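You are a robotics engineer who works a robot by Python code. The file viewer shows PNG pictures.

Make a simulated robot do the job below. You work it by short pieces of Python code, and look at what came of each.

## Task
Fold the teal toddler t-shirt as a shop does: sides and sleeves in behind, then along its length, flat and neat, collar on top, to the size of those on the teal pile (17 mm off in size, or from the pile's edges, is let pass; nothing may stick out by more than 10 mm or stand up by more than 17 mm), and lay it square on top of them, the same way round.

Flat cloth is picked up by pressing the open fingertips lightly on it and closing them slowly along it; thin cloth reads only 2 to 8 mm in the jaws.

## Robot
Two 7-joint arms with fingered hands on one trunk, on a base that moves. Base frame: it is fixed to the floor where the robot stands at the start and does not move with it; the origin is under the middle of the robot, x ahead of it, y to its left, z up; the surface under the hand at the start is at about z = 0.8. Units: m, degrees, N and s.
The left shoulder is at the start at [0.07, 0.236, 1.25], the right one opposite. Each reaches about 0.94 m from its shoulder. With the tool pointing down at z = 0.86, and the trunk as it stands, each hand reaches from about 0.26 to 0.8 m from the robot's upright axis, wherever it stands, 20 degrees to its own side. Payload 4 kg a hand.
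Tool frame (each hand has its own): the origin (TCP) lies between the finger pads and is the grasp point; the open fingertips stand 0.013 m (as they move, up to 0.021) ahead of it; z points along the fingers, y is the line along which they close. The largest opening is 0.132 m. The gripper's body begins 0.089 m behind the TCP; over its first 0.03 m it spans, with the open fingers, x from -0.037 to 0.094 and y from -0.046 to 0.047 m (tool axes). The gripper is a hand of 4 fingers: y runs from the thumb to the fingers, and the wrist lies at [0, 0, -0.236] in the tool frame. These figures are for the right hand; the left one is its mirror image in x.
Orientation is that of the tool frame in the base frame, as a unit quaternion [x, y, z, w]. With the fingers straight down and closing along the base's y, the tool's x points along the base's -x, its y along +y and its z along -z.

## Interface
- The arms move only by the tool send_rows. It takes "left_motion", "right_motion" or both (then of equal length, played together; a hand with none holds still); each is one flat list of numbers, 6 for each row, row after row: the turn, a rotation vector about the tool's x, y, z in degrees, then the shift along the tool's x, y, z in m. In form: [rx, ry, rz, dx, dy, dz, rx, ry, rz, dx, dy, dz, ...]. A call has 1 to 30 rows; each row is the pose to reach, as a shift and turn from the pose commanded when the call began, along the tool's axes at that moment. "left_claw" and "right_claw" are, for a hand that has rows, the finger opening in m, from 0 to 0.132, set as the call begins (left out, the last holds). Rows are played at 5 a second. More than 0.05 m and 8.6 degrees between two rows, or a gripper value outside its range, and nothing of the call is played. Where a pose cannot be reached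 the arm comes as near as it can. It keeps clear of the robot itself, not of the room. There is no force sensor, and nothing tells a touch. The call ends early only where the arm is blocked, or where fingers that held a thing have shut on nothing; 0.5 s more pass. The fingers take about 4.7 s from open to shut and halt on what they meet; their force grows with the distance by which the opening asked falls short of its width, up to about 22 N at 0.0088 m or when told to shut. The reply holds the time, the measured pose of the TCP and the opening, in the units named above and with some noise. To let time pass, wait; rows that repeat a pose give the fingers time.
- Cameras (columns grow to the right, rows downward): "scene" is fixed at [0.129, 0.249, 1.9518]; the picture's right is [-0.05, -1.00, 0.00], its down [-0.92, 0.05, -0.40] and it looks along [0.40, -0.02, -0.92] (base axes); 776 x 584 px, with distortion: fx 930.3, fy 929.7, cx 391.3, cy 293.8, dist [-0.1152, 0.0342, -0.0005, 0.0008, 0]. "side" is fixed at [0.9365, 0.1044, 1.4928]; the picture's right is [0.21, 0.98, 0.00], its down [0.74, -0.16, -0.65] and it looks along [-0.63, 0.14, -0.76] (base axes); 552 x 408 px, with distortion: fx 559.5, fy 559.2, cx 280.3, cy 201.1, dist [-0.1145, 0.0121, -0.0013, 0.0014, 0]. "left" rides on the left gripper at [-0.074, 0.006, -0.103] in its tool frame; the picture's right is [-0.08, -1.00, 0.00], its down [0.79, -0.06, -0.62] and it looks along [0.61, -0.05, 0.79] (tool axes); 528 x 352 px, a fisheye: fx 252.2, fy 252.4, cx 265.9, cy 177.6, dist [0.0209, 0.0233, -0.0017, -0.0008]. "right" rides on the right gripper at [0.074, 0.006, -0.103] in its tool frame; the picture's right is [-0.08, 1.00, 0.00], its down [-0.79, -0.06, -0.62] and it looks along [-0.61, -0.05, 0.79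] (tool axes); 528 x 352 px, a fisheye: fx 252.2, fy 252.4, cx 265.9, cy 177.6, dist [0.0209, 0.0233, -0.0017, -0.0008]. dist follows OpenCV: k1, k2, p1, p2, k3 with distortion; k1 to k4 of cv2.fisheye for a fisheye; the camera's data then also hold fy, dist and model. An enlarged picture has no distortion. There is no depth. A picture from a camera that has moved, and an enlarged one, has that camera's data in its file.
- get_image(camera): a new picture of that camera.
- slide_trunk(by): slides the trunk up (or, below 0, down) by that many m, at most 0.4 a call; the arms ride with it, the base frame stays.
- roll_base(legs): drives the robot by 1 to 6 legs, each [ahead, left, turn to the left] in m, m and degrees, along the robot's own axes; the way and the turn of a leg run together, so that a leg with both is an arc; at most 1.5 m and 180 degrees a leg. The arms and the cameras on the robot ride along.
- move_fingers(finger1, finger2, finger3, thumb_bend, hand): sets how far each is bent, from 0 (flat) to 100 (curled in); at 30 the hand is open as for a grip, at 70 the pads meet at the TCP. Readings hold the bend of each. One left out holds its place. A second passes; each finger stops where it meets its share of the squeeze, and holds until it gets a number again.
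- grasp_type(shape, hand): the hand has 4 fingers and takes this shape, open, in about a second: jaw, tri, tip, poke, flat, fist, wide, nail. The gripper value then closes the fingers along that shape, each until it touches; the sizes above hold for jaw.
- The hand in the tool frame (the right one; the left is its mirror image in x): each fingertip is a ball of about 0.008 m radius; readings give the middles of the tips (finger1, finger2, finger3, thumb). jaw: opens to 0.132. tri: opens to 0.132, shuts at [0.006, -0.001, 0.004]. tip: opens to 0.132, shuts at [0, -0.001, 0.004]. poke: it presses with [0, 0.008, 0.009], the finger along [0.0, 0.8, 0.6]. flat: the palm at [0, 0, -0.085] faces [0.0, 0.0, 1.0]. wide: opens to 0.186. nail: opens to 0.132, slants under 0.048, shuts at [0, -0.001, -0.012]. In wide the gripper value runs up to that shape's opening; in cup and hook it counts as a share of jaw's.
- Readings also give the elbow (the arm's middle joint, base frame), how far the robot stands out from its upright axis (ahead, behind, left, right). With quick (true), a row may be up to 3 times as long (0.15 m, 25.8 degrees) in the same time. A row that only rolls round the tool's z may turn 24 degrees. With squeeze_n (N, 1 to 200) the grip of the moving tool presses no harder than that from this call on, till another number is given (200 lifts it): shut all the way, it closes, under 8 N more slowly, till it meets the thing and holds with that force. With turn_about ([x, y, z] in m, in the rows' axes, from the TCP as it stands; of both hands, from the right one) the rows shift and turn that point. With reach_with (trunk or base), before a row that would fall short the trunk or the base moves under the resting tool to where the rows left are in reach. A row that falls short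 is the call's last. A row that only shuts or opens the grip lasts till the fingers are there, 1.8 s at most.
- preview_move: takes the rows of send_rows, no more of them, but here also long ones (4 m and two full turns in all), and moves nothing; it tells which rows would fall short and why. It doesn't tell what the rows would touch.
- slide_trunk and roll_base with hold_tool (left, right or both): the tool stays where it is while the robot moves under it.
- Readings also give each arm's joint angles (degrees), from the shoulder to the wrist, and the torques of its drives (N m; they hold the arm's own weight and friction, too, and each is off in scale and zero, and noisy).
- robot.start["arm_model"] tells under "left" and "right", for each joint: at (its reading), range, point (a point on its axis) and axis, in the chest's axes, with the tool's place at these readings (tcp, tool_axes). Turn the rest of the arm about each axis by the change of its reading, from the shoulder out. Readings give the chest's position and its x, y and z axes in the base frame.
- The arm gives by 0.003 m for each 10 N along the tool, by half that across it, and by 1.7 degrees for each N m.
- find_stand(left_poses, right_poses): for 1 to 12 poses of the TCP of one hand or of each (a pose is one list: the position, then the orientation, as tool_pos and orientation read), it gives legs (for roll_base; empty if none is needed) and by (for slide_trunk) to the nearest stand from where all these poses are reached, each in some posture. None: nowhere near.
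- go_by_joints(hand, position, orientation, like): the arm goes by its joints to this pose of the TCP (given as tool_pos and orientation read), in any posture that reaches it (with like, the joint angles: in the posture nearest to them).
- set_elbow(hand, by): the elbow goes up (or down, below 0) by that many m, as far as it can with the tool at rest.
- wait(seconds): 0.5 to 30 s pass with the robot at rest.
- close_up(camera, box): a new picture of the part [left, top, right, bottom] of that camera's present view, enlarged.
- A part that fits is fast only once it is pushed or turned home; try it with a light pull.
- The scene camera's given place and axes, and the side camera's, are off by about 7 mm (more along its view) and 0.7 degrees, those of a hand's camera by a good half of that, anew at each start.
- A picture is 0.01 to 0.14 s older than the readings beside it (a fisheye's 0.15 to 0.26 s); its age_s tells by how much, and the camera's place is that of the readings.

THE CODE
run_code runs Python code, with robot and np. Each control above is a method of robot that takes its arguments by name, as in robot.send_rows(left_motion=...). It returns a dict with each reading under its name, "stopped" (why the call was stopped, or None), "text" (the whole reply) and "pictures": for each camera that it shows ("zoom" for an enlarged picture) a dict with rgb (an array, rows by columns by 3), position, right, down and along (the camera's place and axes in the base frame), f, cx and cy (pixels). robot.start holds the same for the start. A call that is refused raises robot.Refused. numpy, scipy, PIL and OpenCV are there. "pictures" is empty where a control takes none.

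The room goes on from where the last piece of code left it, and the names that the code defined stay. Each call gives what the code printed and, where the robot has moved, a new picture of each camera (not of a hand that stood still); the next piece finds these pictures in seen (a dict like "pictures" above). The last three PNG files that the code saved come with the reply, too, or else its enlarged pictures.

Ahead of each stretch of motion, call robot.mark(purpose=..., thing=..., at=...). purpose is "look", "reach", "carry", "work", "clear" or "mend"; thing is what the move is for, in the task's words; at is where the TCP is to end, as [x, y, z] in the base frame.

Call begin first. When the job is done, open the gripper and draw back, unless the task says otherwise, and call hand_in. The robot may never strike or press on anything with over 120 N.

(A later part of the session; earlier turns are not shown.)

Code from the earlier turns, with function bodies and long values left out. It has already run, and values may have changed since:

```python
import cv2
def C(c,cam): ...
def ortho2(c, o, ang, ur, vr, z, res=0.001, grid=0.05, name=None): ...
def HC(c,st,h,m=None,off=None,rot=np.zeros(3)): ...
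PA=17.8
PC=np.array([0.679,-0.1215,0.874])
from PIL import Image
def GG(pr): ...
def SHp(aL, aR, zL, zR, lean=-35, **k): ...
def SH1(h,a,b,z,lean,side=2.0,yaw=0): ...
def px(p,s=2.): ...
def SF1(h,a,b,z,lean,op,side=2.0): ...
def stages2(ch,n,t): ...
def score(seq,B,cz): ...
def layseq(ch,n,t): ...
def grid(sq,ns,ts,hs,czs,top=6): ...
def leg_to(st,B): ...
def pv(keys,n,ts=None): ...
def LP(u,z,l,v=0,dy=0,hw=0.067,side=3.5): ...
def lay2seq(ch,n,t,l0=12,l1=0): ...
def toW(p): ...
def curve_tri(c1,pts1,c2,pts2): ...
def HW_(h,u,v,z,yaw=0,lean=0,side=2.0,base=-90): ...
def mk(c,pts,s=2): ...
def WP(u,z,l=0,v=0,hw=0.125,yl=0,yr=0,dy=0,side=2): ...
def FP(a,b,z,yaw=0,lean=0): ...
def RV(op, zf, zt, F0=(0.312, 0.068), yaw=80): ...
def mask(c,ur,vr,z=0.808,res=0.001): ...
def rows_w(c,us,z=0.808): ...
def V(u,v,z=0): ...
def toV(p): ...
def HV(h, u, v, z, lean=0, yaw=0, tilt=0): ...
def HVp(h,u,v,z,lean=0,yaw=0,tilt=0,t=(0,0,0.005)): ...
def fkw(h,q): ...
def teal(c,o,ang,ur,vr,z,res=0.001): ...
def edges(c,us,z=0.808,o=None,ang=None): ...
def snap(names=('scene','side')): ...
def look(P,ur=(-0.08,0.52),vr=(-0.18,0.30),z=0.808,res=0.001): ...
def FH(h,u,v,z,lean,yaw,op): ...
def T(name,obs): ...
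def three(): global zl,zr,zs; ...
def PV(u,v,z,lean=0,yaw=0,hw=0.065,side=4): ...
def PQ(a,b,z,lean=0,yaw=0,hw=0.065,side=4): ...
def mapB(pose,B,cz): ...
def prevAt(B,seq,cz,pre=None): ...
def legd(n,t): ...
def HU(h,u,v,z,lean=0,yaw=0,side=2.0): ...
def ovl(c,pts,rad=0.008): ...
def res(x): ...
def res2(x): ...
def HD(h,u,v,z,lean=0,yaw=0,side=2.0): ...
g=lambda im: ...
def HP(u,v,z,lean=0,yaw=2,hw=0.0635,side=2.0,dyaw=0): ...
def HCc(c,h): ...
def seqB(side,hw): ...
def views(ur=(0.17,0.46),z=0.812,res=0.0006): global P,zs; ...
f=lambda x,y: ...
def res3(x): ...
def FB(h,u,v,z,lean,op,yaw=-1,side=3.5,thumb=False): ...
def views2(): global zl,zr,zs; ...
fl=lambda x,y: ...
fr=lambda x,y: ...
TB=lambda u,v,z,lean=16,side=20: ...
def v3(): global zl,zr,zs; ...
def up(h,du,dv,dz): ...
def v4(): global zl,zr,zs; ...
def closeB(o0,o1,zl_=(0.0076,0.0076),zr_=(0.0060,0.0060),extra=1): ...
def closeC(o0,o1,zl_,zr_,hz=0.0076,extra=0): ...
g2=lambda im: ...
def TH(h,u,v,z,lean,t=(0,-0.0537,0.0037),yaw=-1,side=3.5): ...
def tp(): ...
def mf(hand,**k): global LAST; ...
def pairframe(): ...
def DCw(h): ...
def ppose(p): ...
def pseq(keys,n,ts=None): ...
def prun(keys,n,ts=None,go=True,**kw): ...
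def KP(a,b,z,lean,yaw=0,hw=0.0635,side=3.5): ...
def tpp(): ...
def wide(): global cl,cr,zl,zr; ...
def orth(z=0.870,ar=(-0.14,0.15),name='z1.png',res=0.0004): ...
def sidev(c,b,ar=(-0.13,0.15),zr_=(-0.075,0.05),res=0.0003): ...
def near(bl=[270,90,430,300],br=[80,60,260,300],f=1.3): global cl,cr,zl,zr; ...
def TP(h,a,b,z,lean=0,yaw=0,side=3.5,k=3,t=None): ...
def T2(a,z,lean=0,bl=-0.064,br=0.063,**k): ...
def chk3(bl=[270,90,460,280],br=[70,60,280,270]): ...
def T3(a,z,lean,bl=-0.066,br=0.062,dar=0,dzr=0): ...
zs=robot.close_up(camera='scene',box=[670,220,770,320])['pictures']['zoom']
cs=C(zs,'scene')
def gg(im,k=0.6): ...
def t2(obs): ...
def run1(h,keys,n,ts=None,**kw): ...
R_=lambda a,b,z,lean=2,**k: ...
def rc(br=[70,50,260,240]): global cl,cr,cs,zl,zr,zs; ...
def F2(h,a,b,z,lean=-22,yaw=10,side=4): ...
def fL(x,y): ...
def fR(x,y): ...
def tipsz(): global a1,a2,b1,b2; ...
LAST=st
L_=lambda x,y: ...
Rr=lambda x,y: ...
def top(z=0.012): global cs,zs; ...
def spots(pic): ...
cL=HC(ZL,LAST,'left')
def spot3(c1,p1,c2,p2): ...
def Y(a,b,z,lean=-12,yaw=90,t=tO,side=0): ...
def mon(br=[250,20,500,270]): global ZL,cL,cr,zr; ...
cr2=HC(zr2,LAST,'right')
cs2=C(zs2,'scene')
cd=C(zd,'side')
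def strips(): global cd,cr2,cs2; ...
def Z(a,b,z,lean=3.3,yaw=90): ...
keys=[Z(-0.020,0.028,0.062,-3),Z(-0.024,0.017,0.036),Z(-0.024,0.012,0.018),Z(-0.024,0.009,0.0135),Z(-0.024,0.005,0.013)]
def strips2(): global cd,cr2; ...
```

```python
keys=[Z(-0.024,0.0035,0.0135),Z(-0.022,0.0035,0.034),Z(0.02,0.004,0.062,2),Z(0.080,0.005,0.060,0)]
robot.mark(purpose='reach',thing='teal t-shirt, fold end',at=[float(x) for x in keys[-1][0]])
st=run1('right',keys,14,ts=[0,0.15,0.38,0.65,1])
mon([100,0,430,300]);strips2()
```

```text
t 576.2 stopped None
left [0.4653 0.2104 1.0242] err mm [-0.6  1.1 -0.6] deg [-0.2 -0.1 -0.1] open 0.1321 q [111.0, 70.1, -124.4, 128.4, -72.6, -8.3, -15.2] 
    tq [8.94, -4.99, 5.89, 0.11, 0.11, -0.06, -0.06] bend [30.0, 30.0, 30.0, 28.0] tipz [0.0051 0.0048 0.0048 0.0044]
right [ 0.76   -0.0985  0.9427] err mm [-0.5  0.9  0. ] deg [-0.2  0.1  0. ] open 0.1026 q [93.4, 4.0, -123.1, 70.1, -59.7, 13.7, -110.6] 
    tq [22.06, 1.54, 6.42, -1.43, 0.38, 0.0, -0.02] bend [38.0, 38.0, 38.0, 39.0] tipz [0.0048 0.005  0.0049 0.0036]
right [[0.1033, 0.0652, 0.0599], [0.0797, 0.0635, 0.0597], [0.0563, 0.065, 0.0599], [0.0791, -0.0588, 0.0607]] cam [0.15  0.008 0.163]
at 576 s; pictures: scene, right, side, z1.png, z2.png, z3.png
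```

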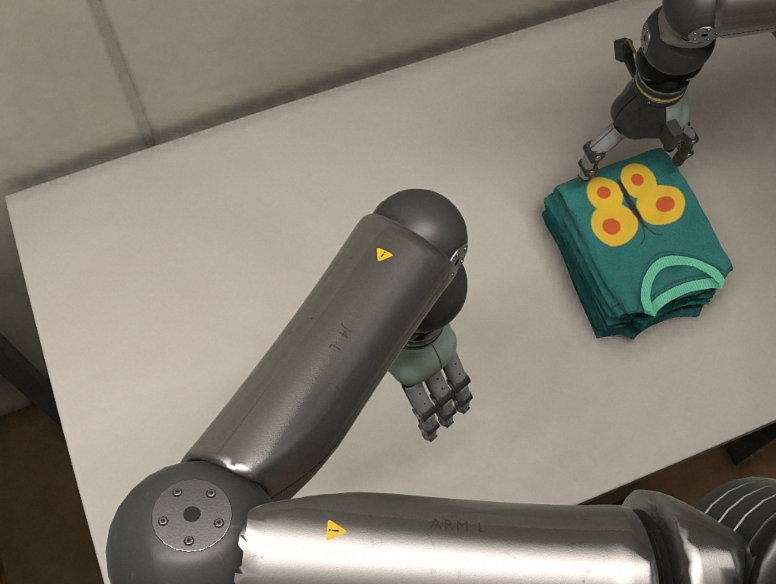

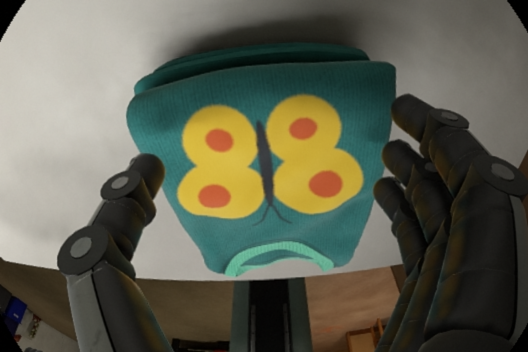

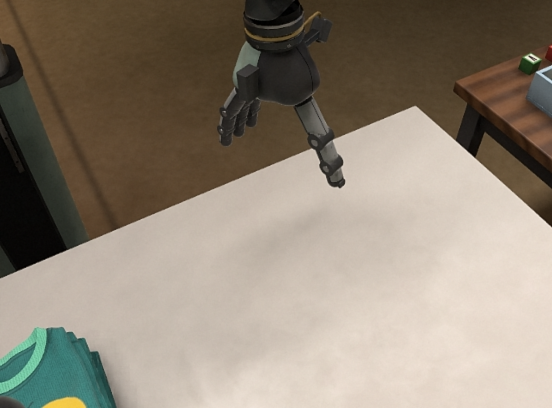

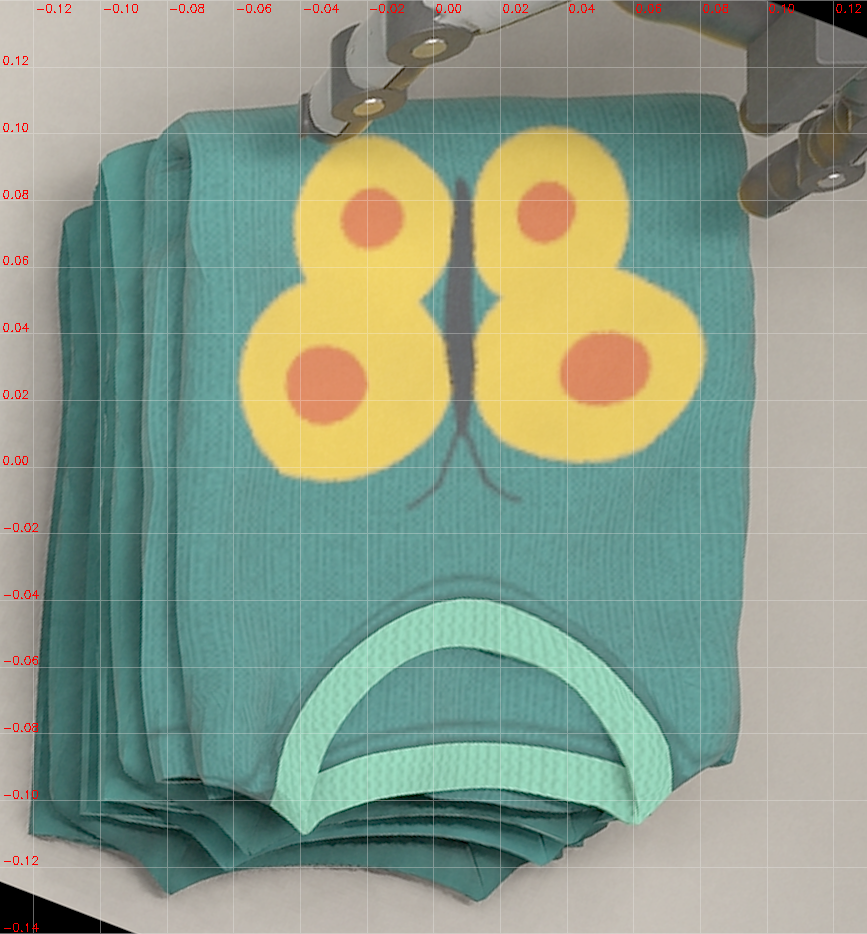

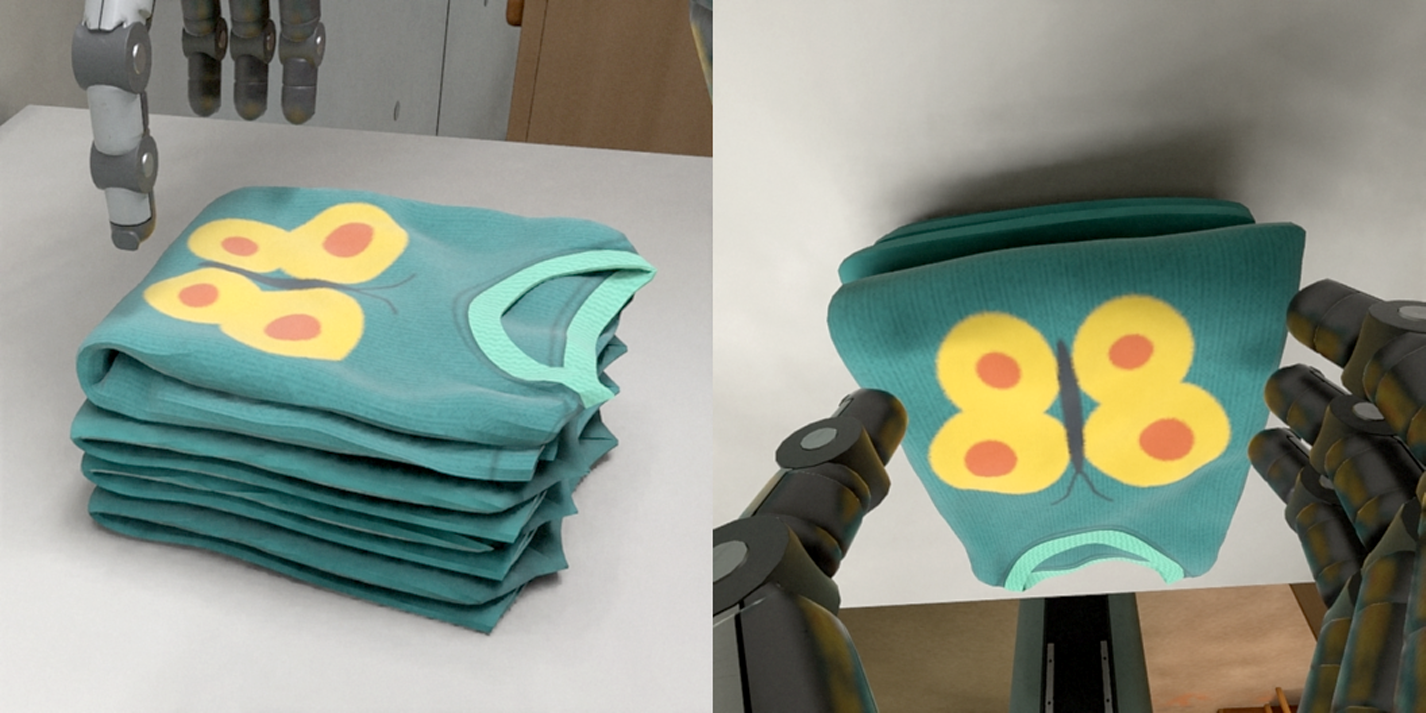

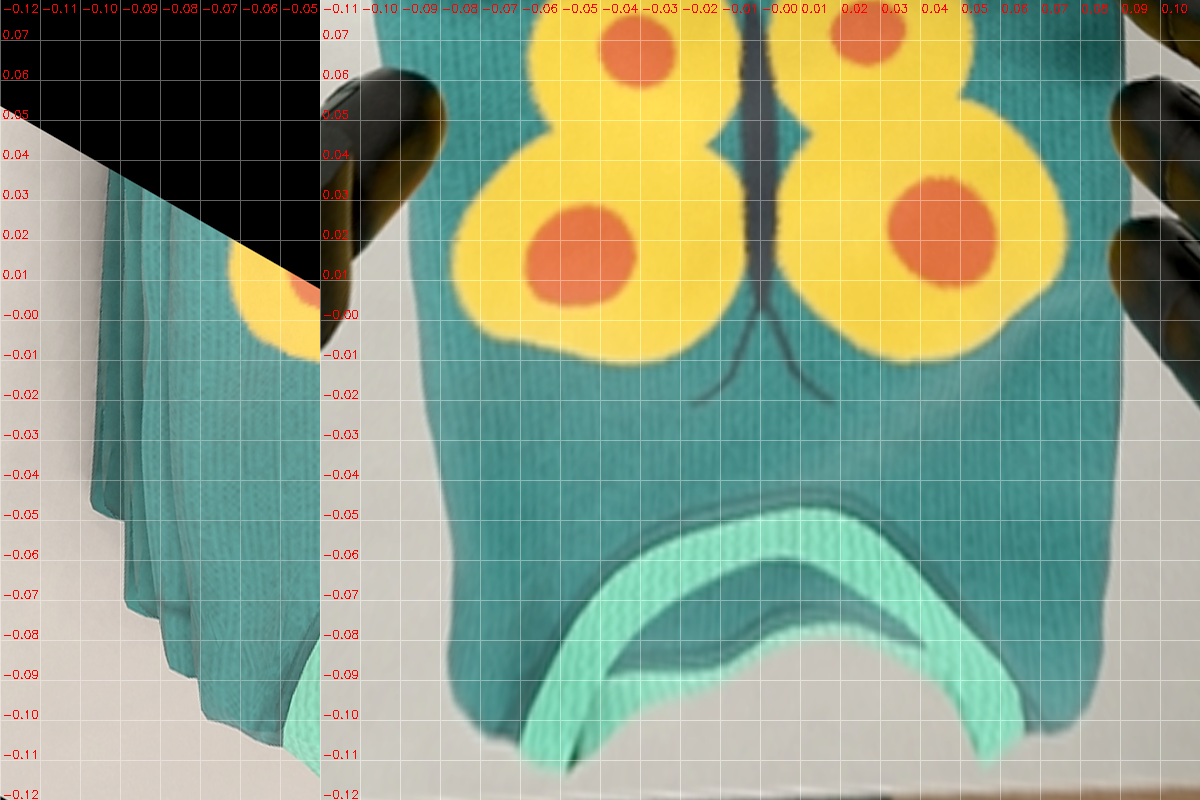

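```python
def spots(pic):
    im=cv2.GaussianBlur(pic['rgb'].astype(np.float32),(0,0),1.0);r,g_,b=im[...,0],im[...,1],im[...,2]
    m=((r>g_*1.45)&(r>b*1.5)&(r>50)).astype(np.uint8)
    m=cv2.morphologyEx(m,cv2.MORPH_OPEN,np.ones((3,3),np.uint8))
    n,lab,stt,cen=cv2.connectedComponentsWithStats(m)
    idx=np.argsort(-stt[1:,4])[:4]+1
    return cen[idx],stt[idx,4]
def dense(c1,c2,zs_=np.arange(0.0,0.042,0.001),res=0.0005,win=17):
    out=[]
    for z in zs_:
        A=ortho2(c1,PC,PA,(-0.12,0.12),(-0.10,0.10),0.874+z,res,0).astype(np.float32);B=ortho2(c2,PC,PA,(-0.12,0.12),(-0.10,0.10),0.874+z,res,0).astype(np.float32)
        f=lambda I:I[...,0]/(I.sum(2)+5)
        a,b=f(A),f(B);k=(win*2+1,win*2+1)
        ma,mb=cv2.blur(a,k),cv2.blur(b,k);va=cv2.blur(a*a,k)-ma**2;vb=cv2.blur(b*b,k)-mb**2
        out.append(((cv2.blur(a*b,k)-ma*mb)/np.sqrt(np.maximum(va*vb,1e-10)),va))
    N=np.array([o[0] for o in out]);i=N.argmax(0);best=N.max(0);va=np.array([o[1] for o in out]).min(0)
    Zm=np.where((best>0.93)&(va>2e-4),zs_[i],np.nan)
    for a in np.arange(0.10,-0.115,-0.015):
        print('%6.3f'%a,' '.join(('%3d'%round(Zm[int((0.12-a)/res),int((b+0.10)/res)]*1000) if np.isfinite(Zm[int((0.12-a)/res),int((b+0.10)/res)]) else '  .') for b in np.arange(-0.075,0.08,0.015)))
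zr3=robot.close_up(camera='right',box=[120,40,410,300])['pictures']['zoom'];cr3=HC(zr3,LAST,'right')
print(spots(zs)[1],spots(zr3)[1])
SP=spot3(cs,zs,cr3,zr3)
dense(cs,cr3)
```

```text
[1720 1674  951  899] [1678 1407 1192 1135]
[ 0.0223 -0.0393  0.0211] [array([-6.1, -0.6]), array([5.1, 2.6])]
[0.0269 0.0459 0.0184] [array([-3.5,  1. ]), array([3.3, 1.2])]
[ 0.0714 -0.0258  0.0224] [array([-5.6, -1. ]), array([5.7, 3.3])]
[0.0742 0.0283 0.0181] [array([-4.4,  0.5]), array([4.6, 2. ])]
 0.100   .   .   .   .   .   .   .   .   .   .   .
 0.085   .   .   .   .  22   .   .   .  24   .   .
 0.070   .   .   .   .   .   .   .   .   .   .   .
 0.055   .   .   .   .   .   .   .   .   .   .   .
 0.040   .   .   .   .   .   .   .   .   .   .   .
 0.025   .   .   .   .   .   .   .   .   .   .   .
 0.010   .   .   .   .   .   .   .   .  31  16  16
-0.005   .   .  17  17  16   .   .   .   .   .   .
-0.020   .   .   .   .   .   .   .   .   .   .   .
-0.035   .   .   .   .   .   .   .   .   .   .   .
-0.050   .   .   .   .   .   .   .   .   .   .   .
-0.065   .   .   .   .   .   .   .   .   .   .   .
-0.080   .   .   .   .   .   .   .   .   .   .   .
-0.095   .   .   .   .   .   .   .   .   .   .   .
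-0.110   .   .   .   .   .   .   .   .   .   .   .
at 576 s; pictures: 1155_zoom.png
```

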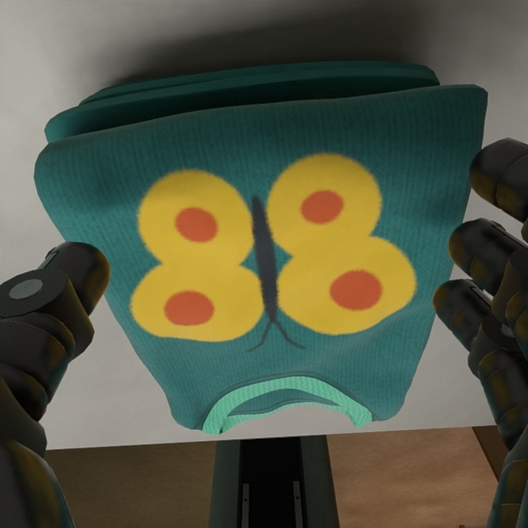

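```python
keys=[Z(0.086,0.002,0.035,-1),Z(0.087,0.002,0.008,-1)]
robot.mark(purpose='work',thing='teal t-shirt, pressing the fold flat',at=[float(x) for x in keys[-1][0]])
st=run1('right',keys,9)
ZP=robot.close_up(camera='left',box=[165,200,300,335])['pictures']['zoom']
keys=[Z(0.086,0.002,0.032,-1),Z(0.055,0.002,0.058,0),Z(0.035,0.002,0.058,0)]
st=run1('right',keys,9)
mon([100,0,430,300])
Image.fromarray(cv2.resize(gg(ZP['rgb'],0.6)[::-1,::-1],None,fx=1.35,fy=1.35,interpolation=cv2.INTER_CUBIC)).save('z3.png')
```

```text
t 578.4 stopped None
left [0.4651 0.2105 1.0242] err mm [-0.8  1.2 -0.6] deg [-0.2 -0.1 -0.1] open 0.1321 q [111.0, 70.1, -124.4, 128.3, -72.6, -8.3, -15.2] 
    tq [8.35, -5.73, 5.97, -0.25, 0.17, -0.04, -0.07] bend [30.0, 30.0, 30.0, 28.0] tipz [0.0051 0.0048 0.0048 0.0044]
right [ 0.7656 -0.0932  0.8915] err mm [-0.6  1.3  0.8] deg [-0.3  0.1  0. ] open 0.1035 q [87.3, 1.0, -125.8, 61.6, -55.7, 14.1, -113.7] 
    tq [20.42, 1.19, 5.47, -0.76, 0.35, 0.07, 0.08] bend [38.0, 38.0, 38.0, 39.0] tipz [0.0048 0.0053 0.0049 0.0032]
t 580.6 stopped None
left [0.4651 0.2104 1.0242] err mm [-0.8  1.1 -0.6] deg [-0.2 -0.1  0. ] open 0.1321 q [111.0, 70.1, -124.4, 128.3, -72.6, -8.3, -15.2] 
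    tq [8.64, -5.28, 5.94, -0.16, 0.15, -0.1, -0.05] bend [30.0, 30.0, 30.0, 28.0] tipz [0.0051 0.0048 0.0048 0.0044]
right [ 0.7158 -0.1089  0.9407] err mm [-0.9  1.4  0. ] deg [ 0.2  0.  -0.1] open 0.1045 q [93.7, 7.7, -120.8, 82.1, -60.1, 7.4, -104.0] 
    tq [20.62, 0.9, 7.18, -0.78, 0.3, 0.14, -0.05] bend [38.0, 38.0, 38.0, 38.0] tipz [0.0048 0.0053 0.0049 0.0032]
right [[0.0579, 0.0616, 0.0575], [0.0342, 0.0616, 0.057], [0.0109, 0.0613, 0.0573], [0.035, -0.0613, 0.0595]] cam [0.104 0.005 0.161]
at 581 s; pictures: scene, right, side, z1.png, z2.png, z3.png
```

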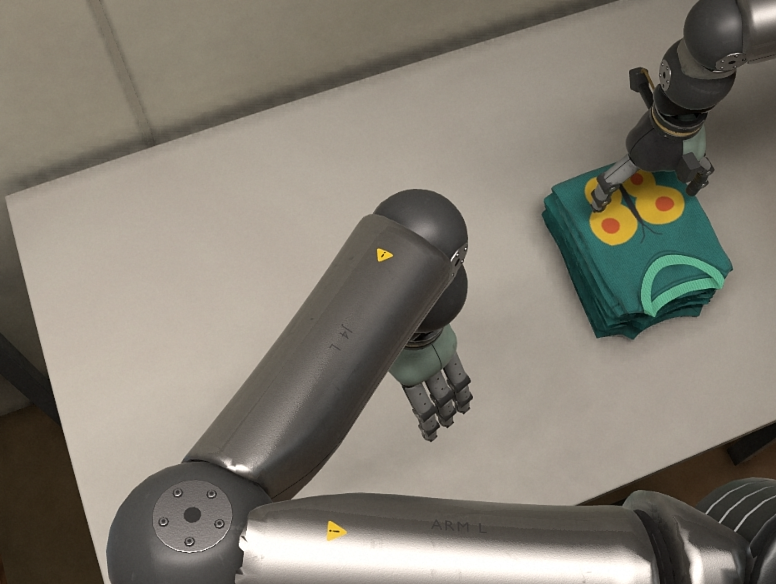

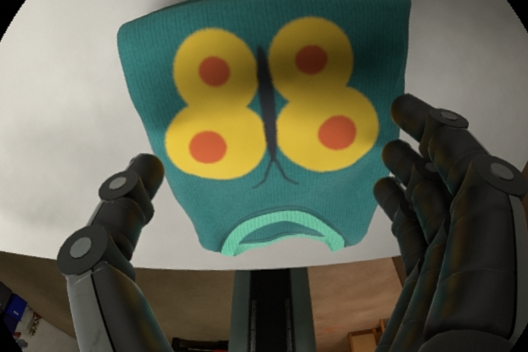

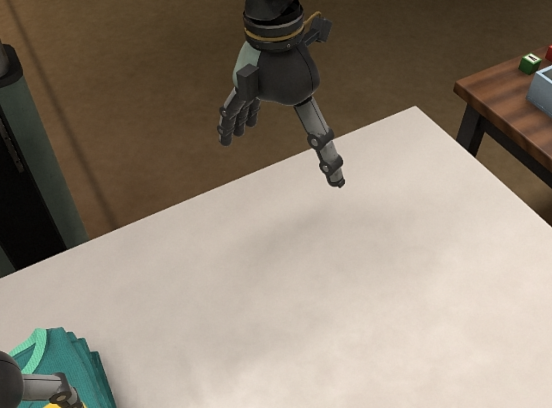

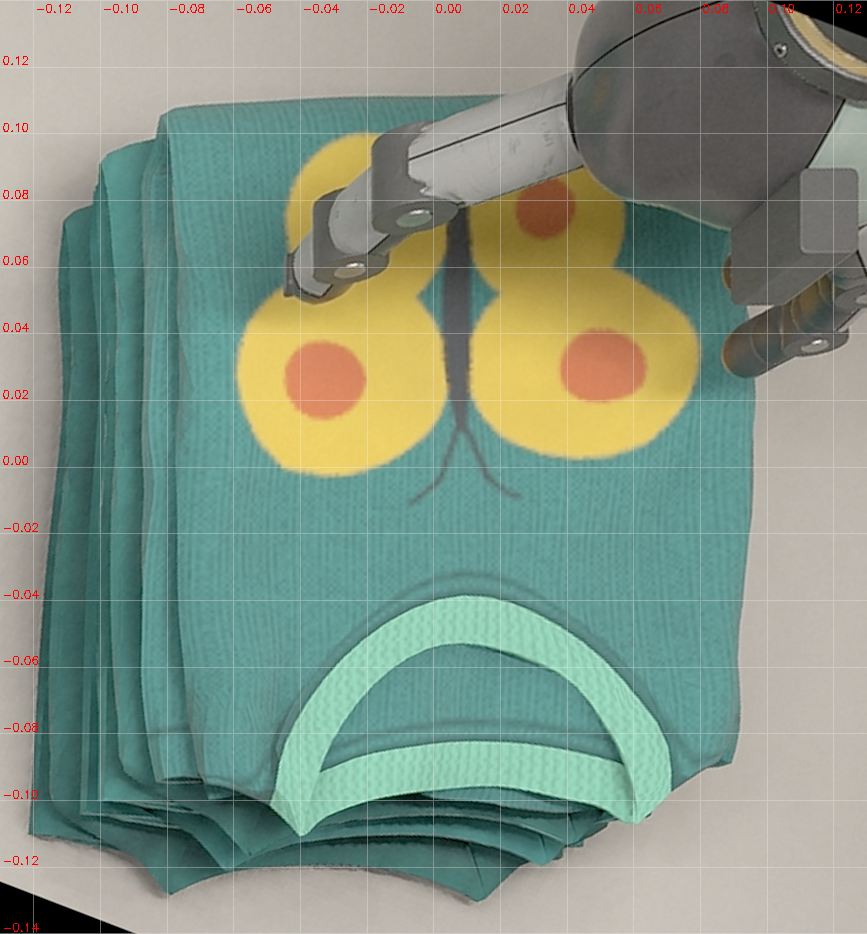

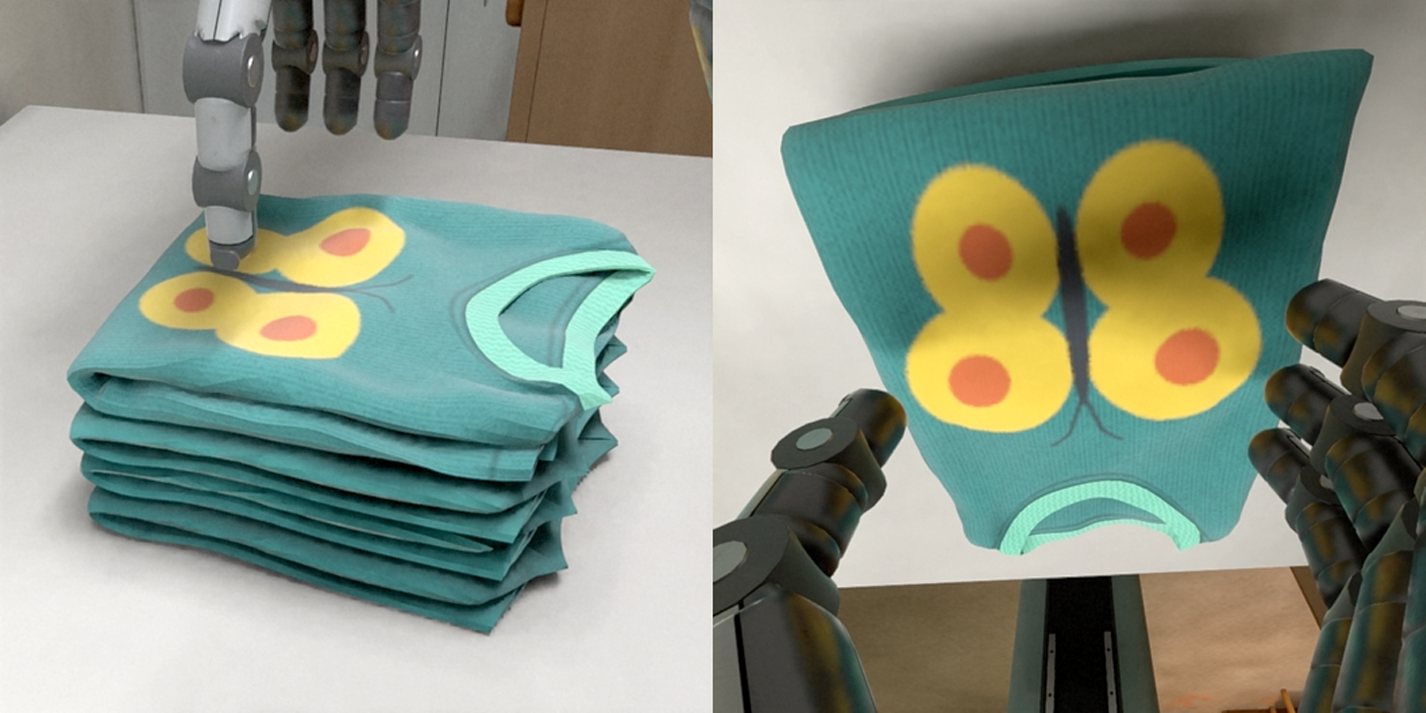

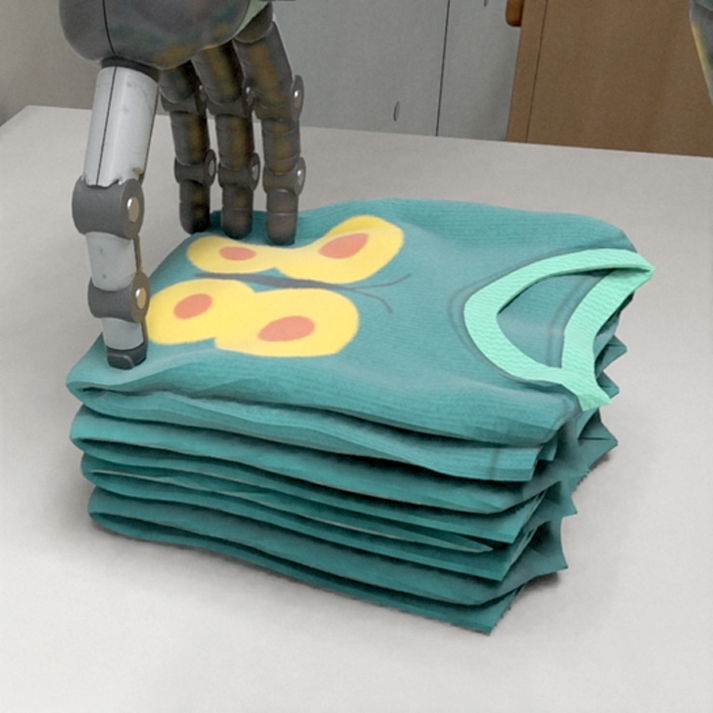

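```python
keys=[Z(0.022,0.001,0.034,1.5),Z(0.020,0.0,0.0115,1.5)]
robot.mark(purpose='work',thing='teal t-shirt, patting the top flat',at=[float(x) for x in keys[-1][0]])
st=run1('right',keys,8)
keys=[Z(0.020,0.0,0.036,1.5),Z(0.025,0.03,0.08,-6),Z(0.03,0.066,0.115,-14)]
robot.mark(purpose='clear',thing='teal t-shirt',at=[float(x) for x in keys[-1][0]])
st=run1('right',keys,11)
mon([130,0,420,280]);strips()
```

```text
t 582.5 stopped None
left [0.4652 0.2104 1.0242] err mm [-0.7  1.1 -0.6] deg [-0.2 -0.1 -0.1] open 0.1321 q [111.0, 70.1, -124.4, 128.3, -72.6, -8.3, -15.2] 
    tq [8.66, -5.35, 5.87, -0.15, 0.2, -0.11, -0.07] bend [30.0, 30.0, 30.0, 28.0] tipz [0.0051 0.0048 0.0048 0.0044]
right [ 0.7009 -0.1119  0.8951] err mm [-0.9  1.   0.9] deg [-0.2  0.2 -0.1] open 0.1045 q [89.0, 4.9, -123.1, 79.1, -58.6, 4.7, -103.6] 
    tq [20.55, 1.16, 6.87, 0.3, 0.36, 0.01, 0.04] bend [38.0, 38.0, 38.0, 38.0] tipz [0.0048 0.0053 0.0049 0.0032]
t 585.2 stopped None
left [0.4653 0.2102 1.0242] err mm [-0.6  0.9 -0.6] deg [-0.2 -0.1  0. ] open 0.1321 q [111.1, 70.2, -124.5, 128.2, -72.6, -8.3, -15.3] 
    tq [8.63, -5.73, 5.88, -0.1, 0.08, -0.13, -0.05] bend [30.0, 30.0, 30.0, 28.0] tipz [0.0051 0.0048 0.0048 0.0044]
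right [ 0.7311 -0.1728  0.9981] err mm [-0.7  1.   0.5] deg [-0.3 -0.1  0. ] open 0.1048 q [99.7, 30.2, -119.0, 98.3, -52.1, 9.7, -110.8] 
    tq [20.08, 1.02, 8.49, 0.26, 0.64, 0.19, 0.04] bend [38.0, 38.0, 38.0, 38.0] tipz [0.0048 0.0053 0.0049 0.0034]
right [[0.0531, 0.1242, 0.1008], [0.0294, 0.1241, 0.1003], [0.0061, 0.124, 0.1007], [0.0296, 0.004, 0.1315]] cam [0.099 0.093 0.214]
at 585 s; pictures: scene, right, side, z1.png, z2.png, z3.png
```

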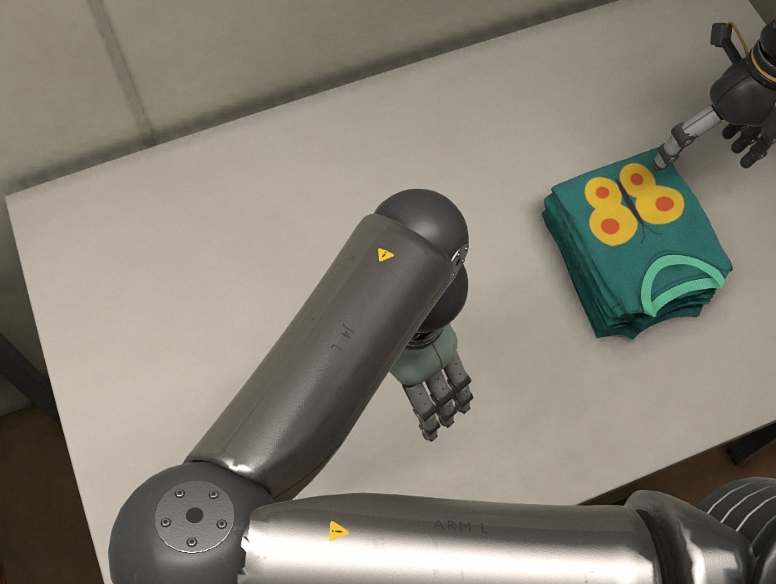

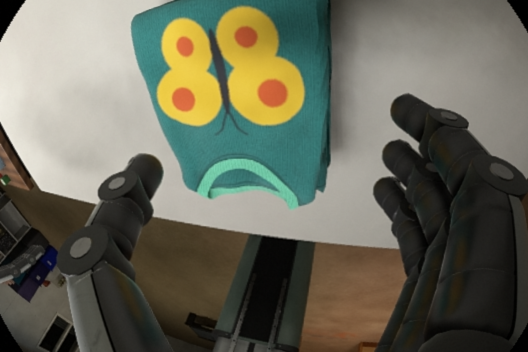

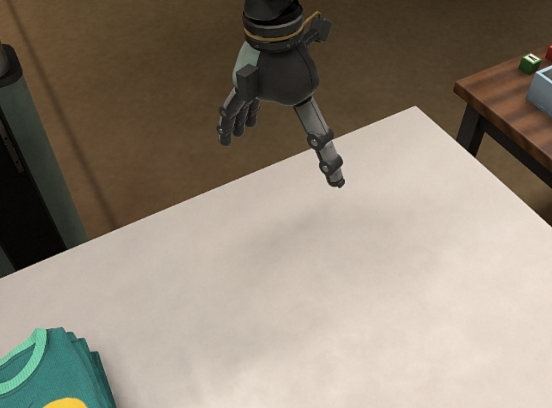

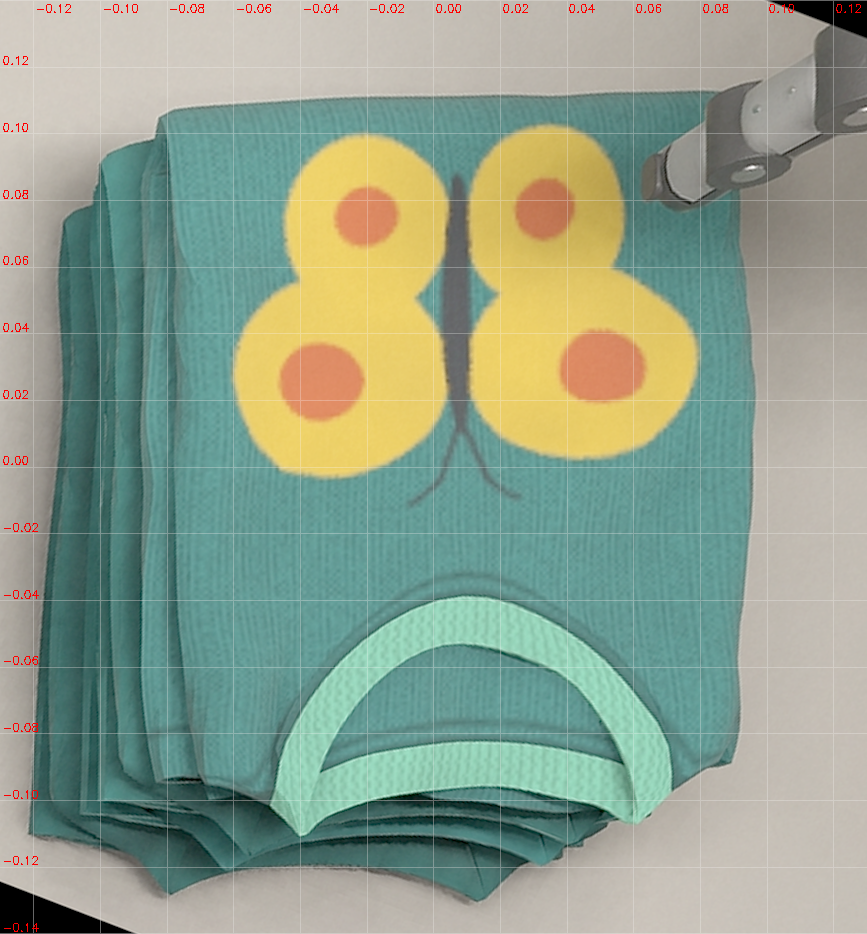

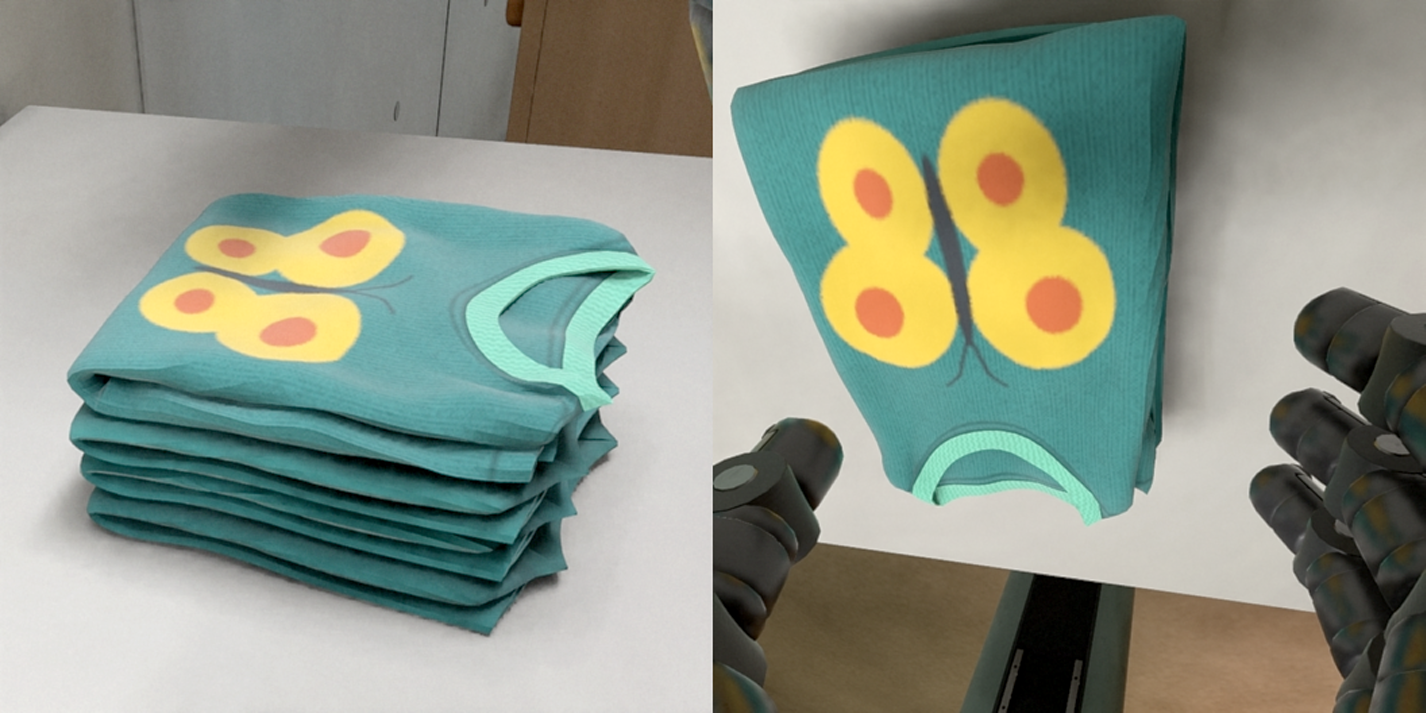

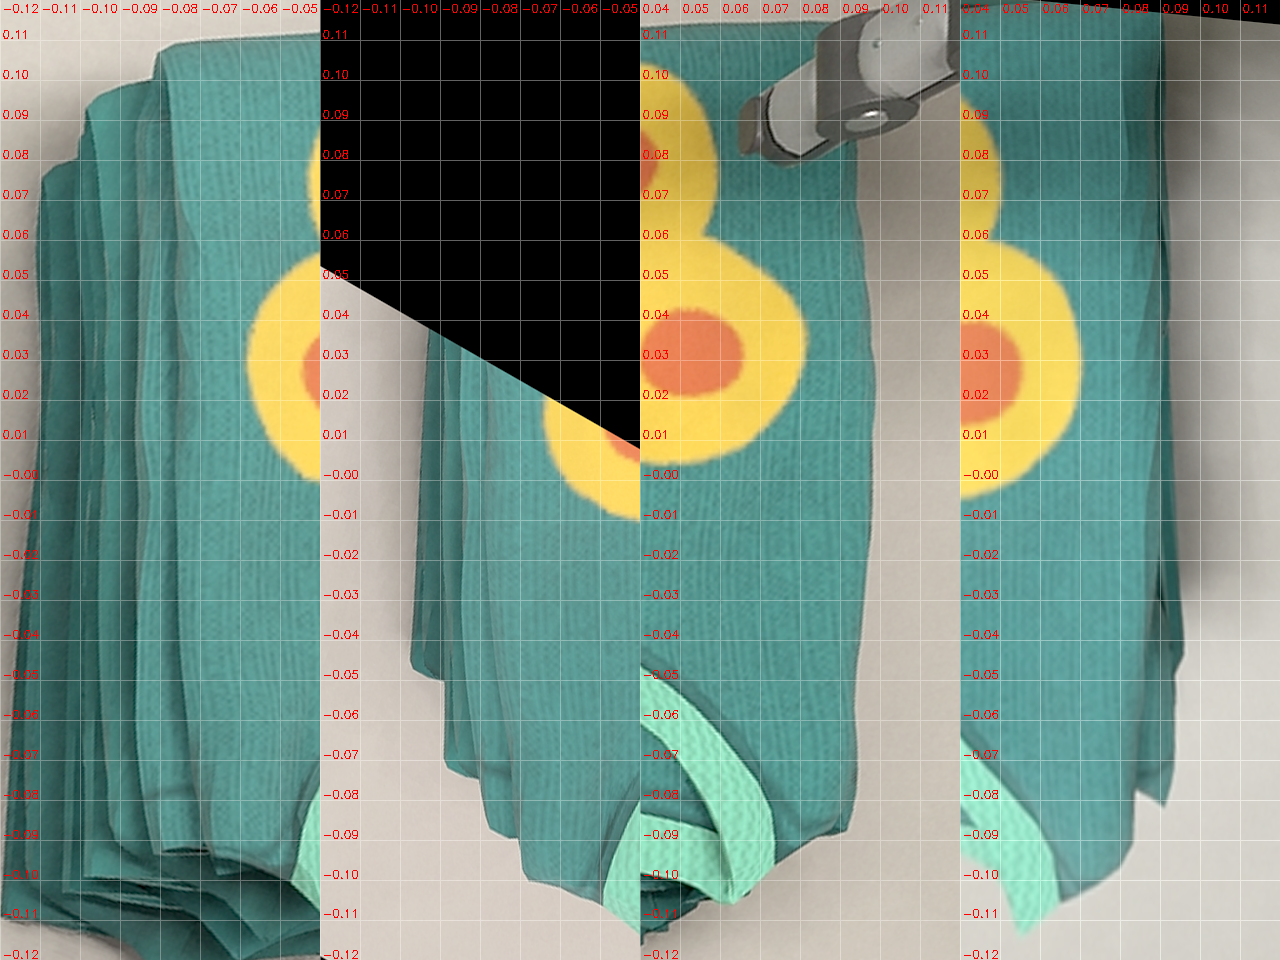

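```python
zr4=robot.close_up(camera='right',box=[265,135,355,225])['pictures']['zoom'];cr4=HC(zr4,LAST,'right')
zd=robot.close_up(camera='side',box=[20,310,120,385])['pictures']['zoom'];cd=C(zd,'side')
A=gg(ortho2(cr4,PC,PA,(-0.12,-0.03),(0.04,0.11),0.874+0.004,0.00012,0.01),0.7)
D=gg(ortho2(cd,PC,PA,(-0.12,-0.03),(-0.11,-0.04),0.874+0.004,0.00012,0.01),0.7)
Image.fromarray(np.hstack([D,A])).save('z1.png')
zr5=robot.close_up(camera='right',box=[120,0,345,225])['pictures']['zoom'];cr5=HC(zr5,LAST,'right')
SP=spot3(cs,zs,cr5,zr5)
Image.fromarray(np.hstack([g(ortho2(c,PC,PA,(-0.125,0.125),(-0.11,0.11),0.874+0.016,0.00035,0.02)) for c in (cs,cr5)])).save('z2.png')
Image.fromarray(sidev(cL,-0.082,ar=(-0.13,0.14),zr_=(-0.08,0.06),res=0.00025)).save('z3.png')
```

```text
[ 0.0248 -0.0392  0.0202] [array([-5.1, -3.3]), array([4.7, 4.8])]
[0.0292 0.0461 0.0174] [array([-3.9, -1.4]), array([3.1, 3.4])]
[ 0.074  -0.0256  0.0211] [array([-4.7, -4.1]), array([5.6, 7.1])]
[0.0767 0.0286 0.0188] [array([-4.4, -2.9]), array([4.4, 6.3])]
at 585 s; pictures: z1.png, z2.png, z3.png
```

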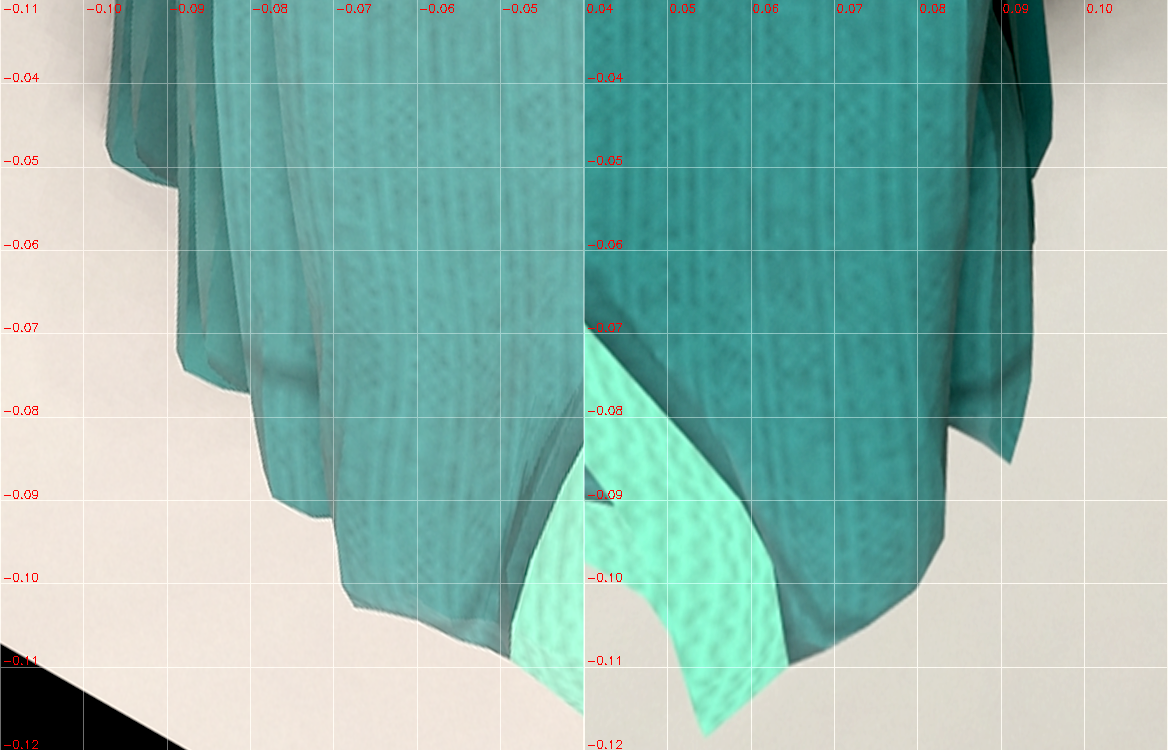

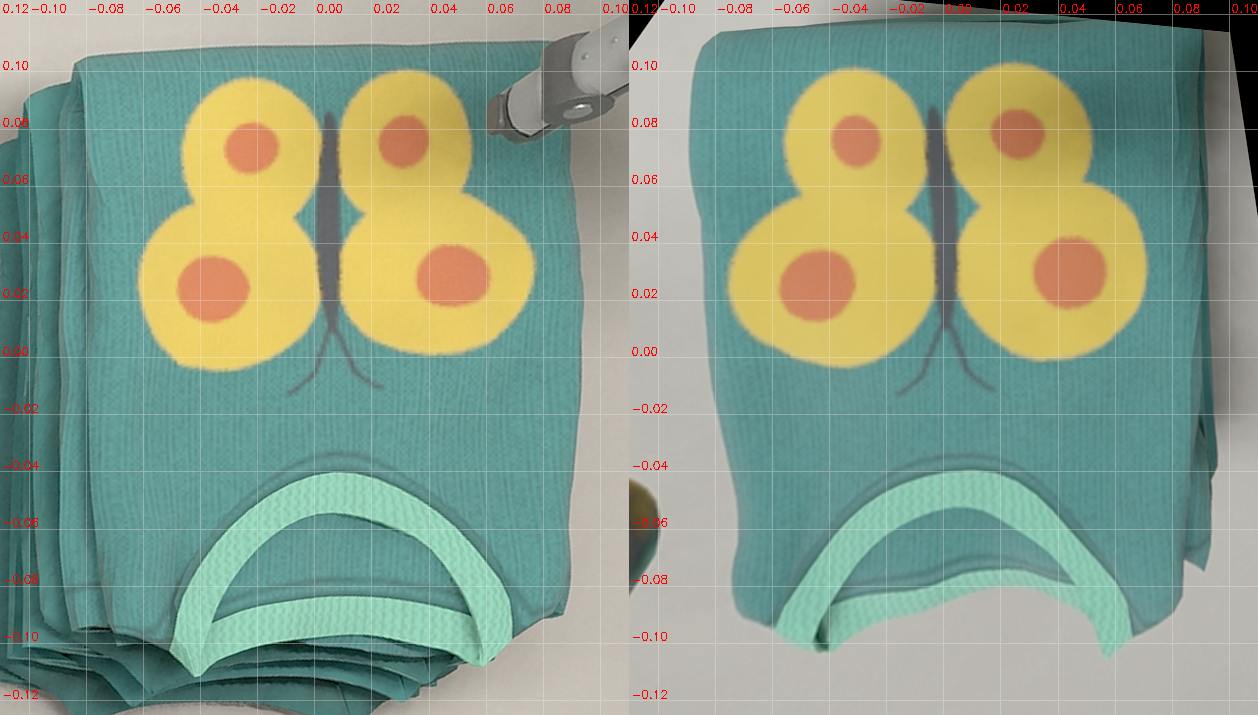

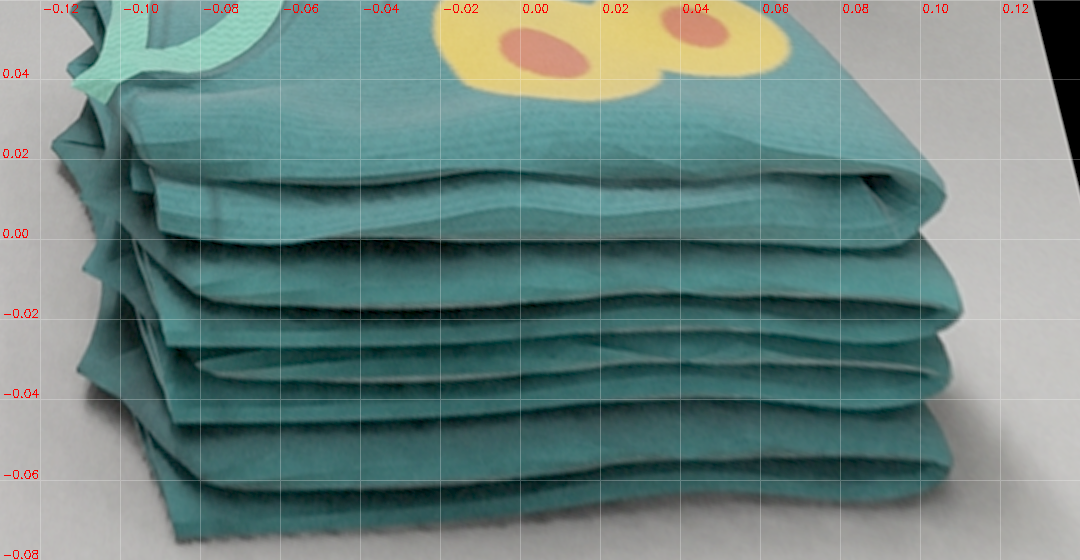

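```python
keys=[Y(-0.030,0.126,0.045,-26),Y(-0.064,0.118,0.008,-35),Y(-0.068,0.111,-0.003,-35),Y(-0.068,0.100,-0.003,-35),Y(-0.068,0.093,0.0015,-35),Y(-0.067,0.078,0.002,-35)]
robot.mark(purpose='work',thing='teal t-shirt, squaring the right edge',at=[float(x) for x in keys[-1][0]])
st=run1('right',keys,22,ts=[0,0.25,0.45,0.55,0.68,0.8,1],rc=0.132)
mon([170,0,480,300])
```

```text
t 589.8 stopped None
left [0.4654 0.2101 1.0243] err mm [-0.5  0.8 -0.5] deg [-0.2 -0.1  0. ] open 0.1321 q [111.1, 70.2, -124.5, 128.2, -72.6, -8.3, -15.3] 
    tq [8.75, -4.98, 5.85, -0.04, 0.12, -0.1, -0.08] bend [30.0, 30.0, 30.0, 28.0] tipz [0.0051 0.0048 0.0048 0.0044]
right [ 0.6251 -0.1584  0.9267] err mm [-0.1  0.5 -0. ] deg [-0.1 -0.2 -0.1] open 0.1314 q [82.8, 42.9, -119.3, 110.2, -27.7, 0.1, -119.8] 
    tq [15.86, 1.49, 7.9, 3.27, 1.33, 0.28, 0.01] bend [30.0, 30.0, 30.0, 30.0] tipz [0.0045 0.0059 0.0048 0.0033]
right [[-0.0438, 0.0782, 0.0025], [-0.0668, 0.077, 0.0015], [-0.09, 0.0776, 0.0024], [-0.0673, -0.0444, 0.0891]] cam [0.003 0.079 0.127]
at 590 s; pictures: scene, right, side, z1.png, z2.png
```

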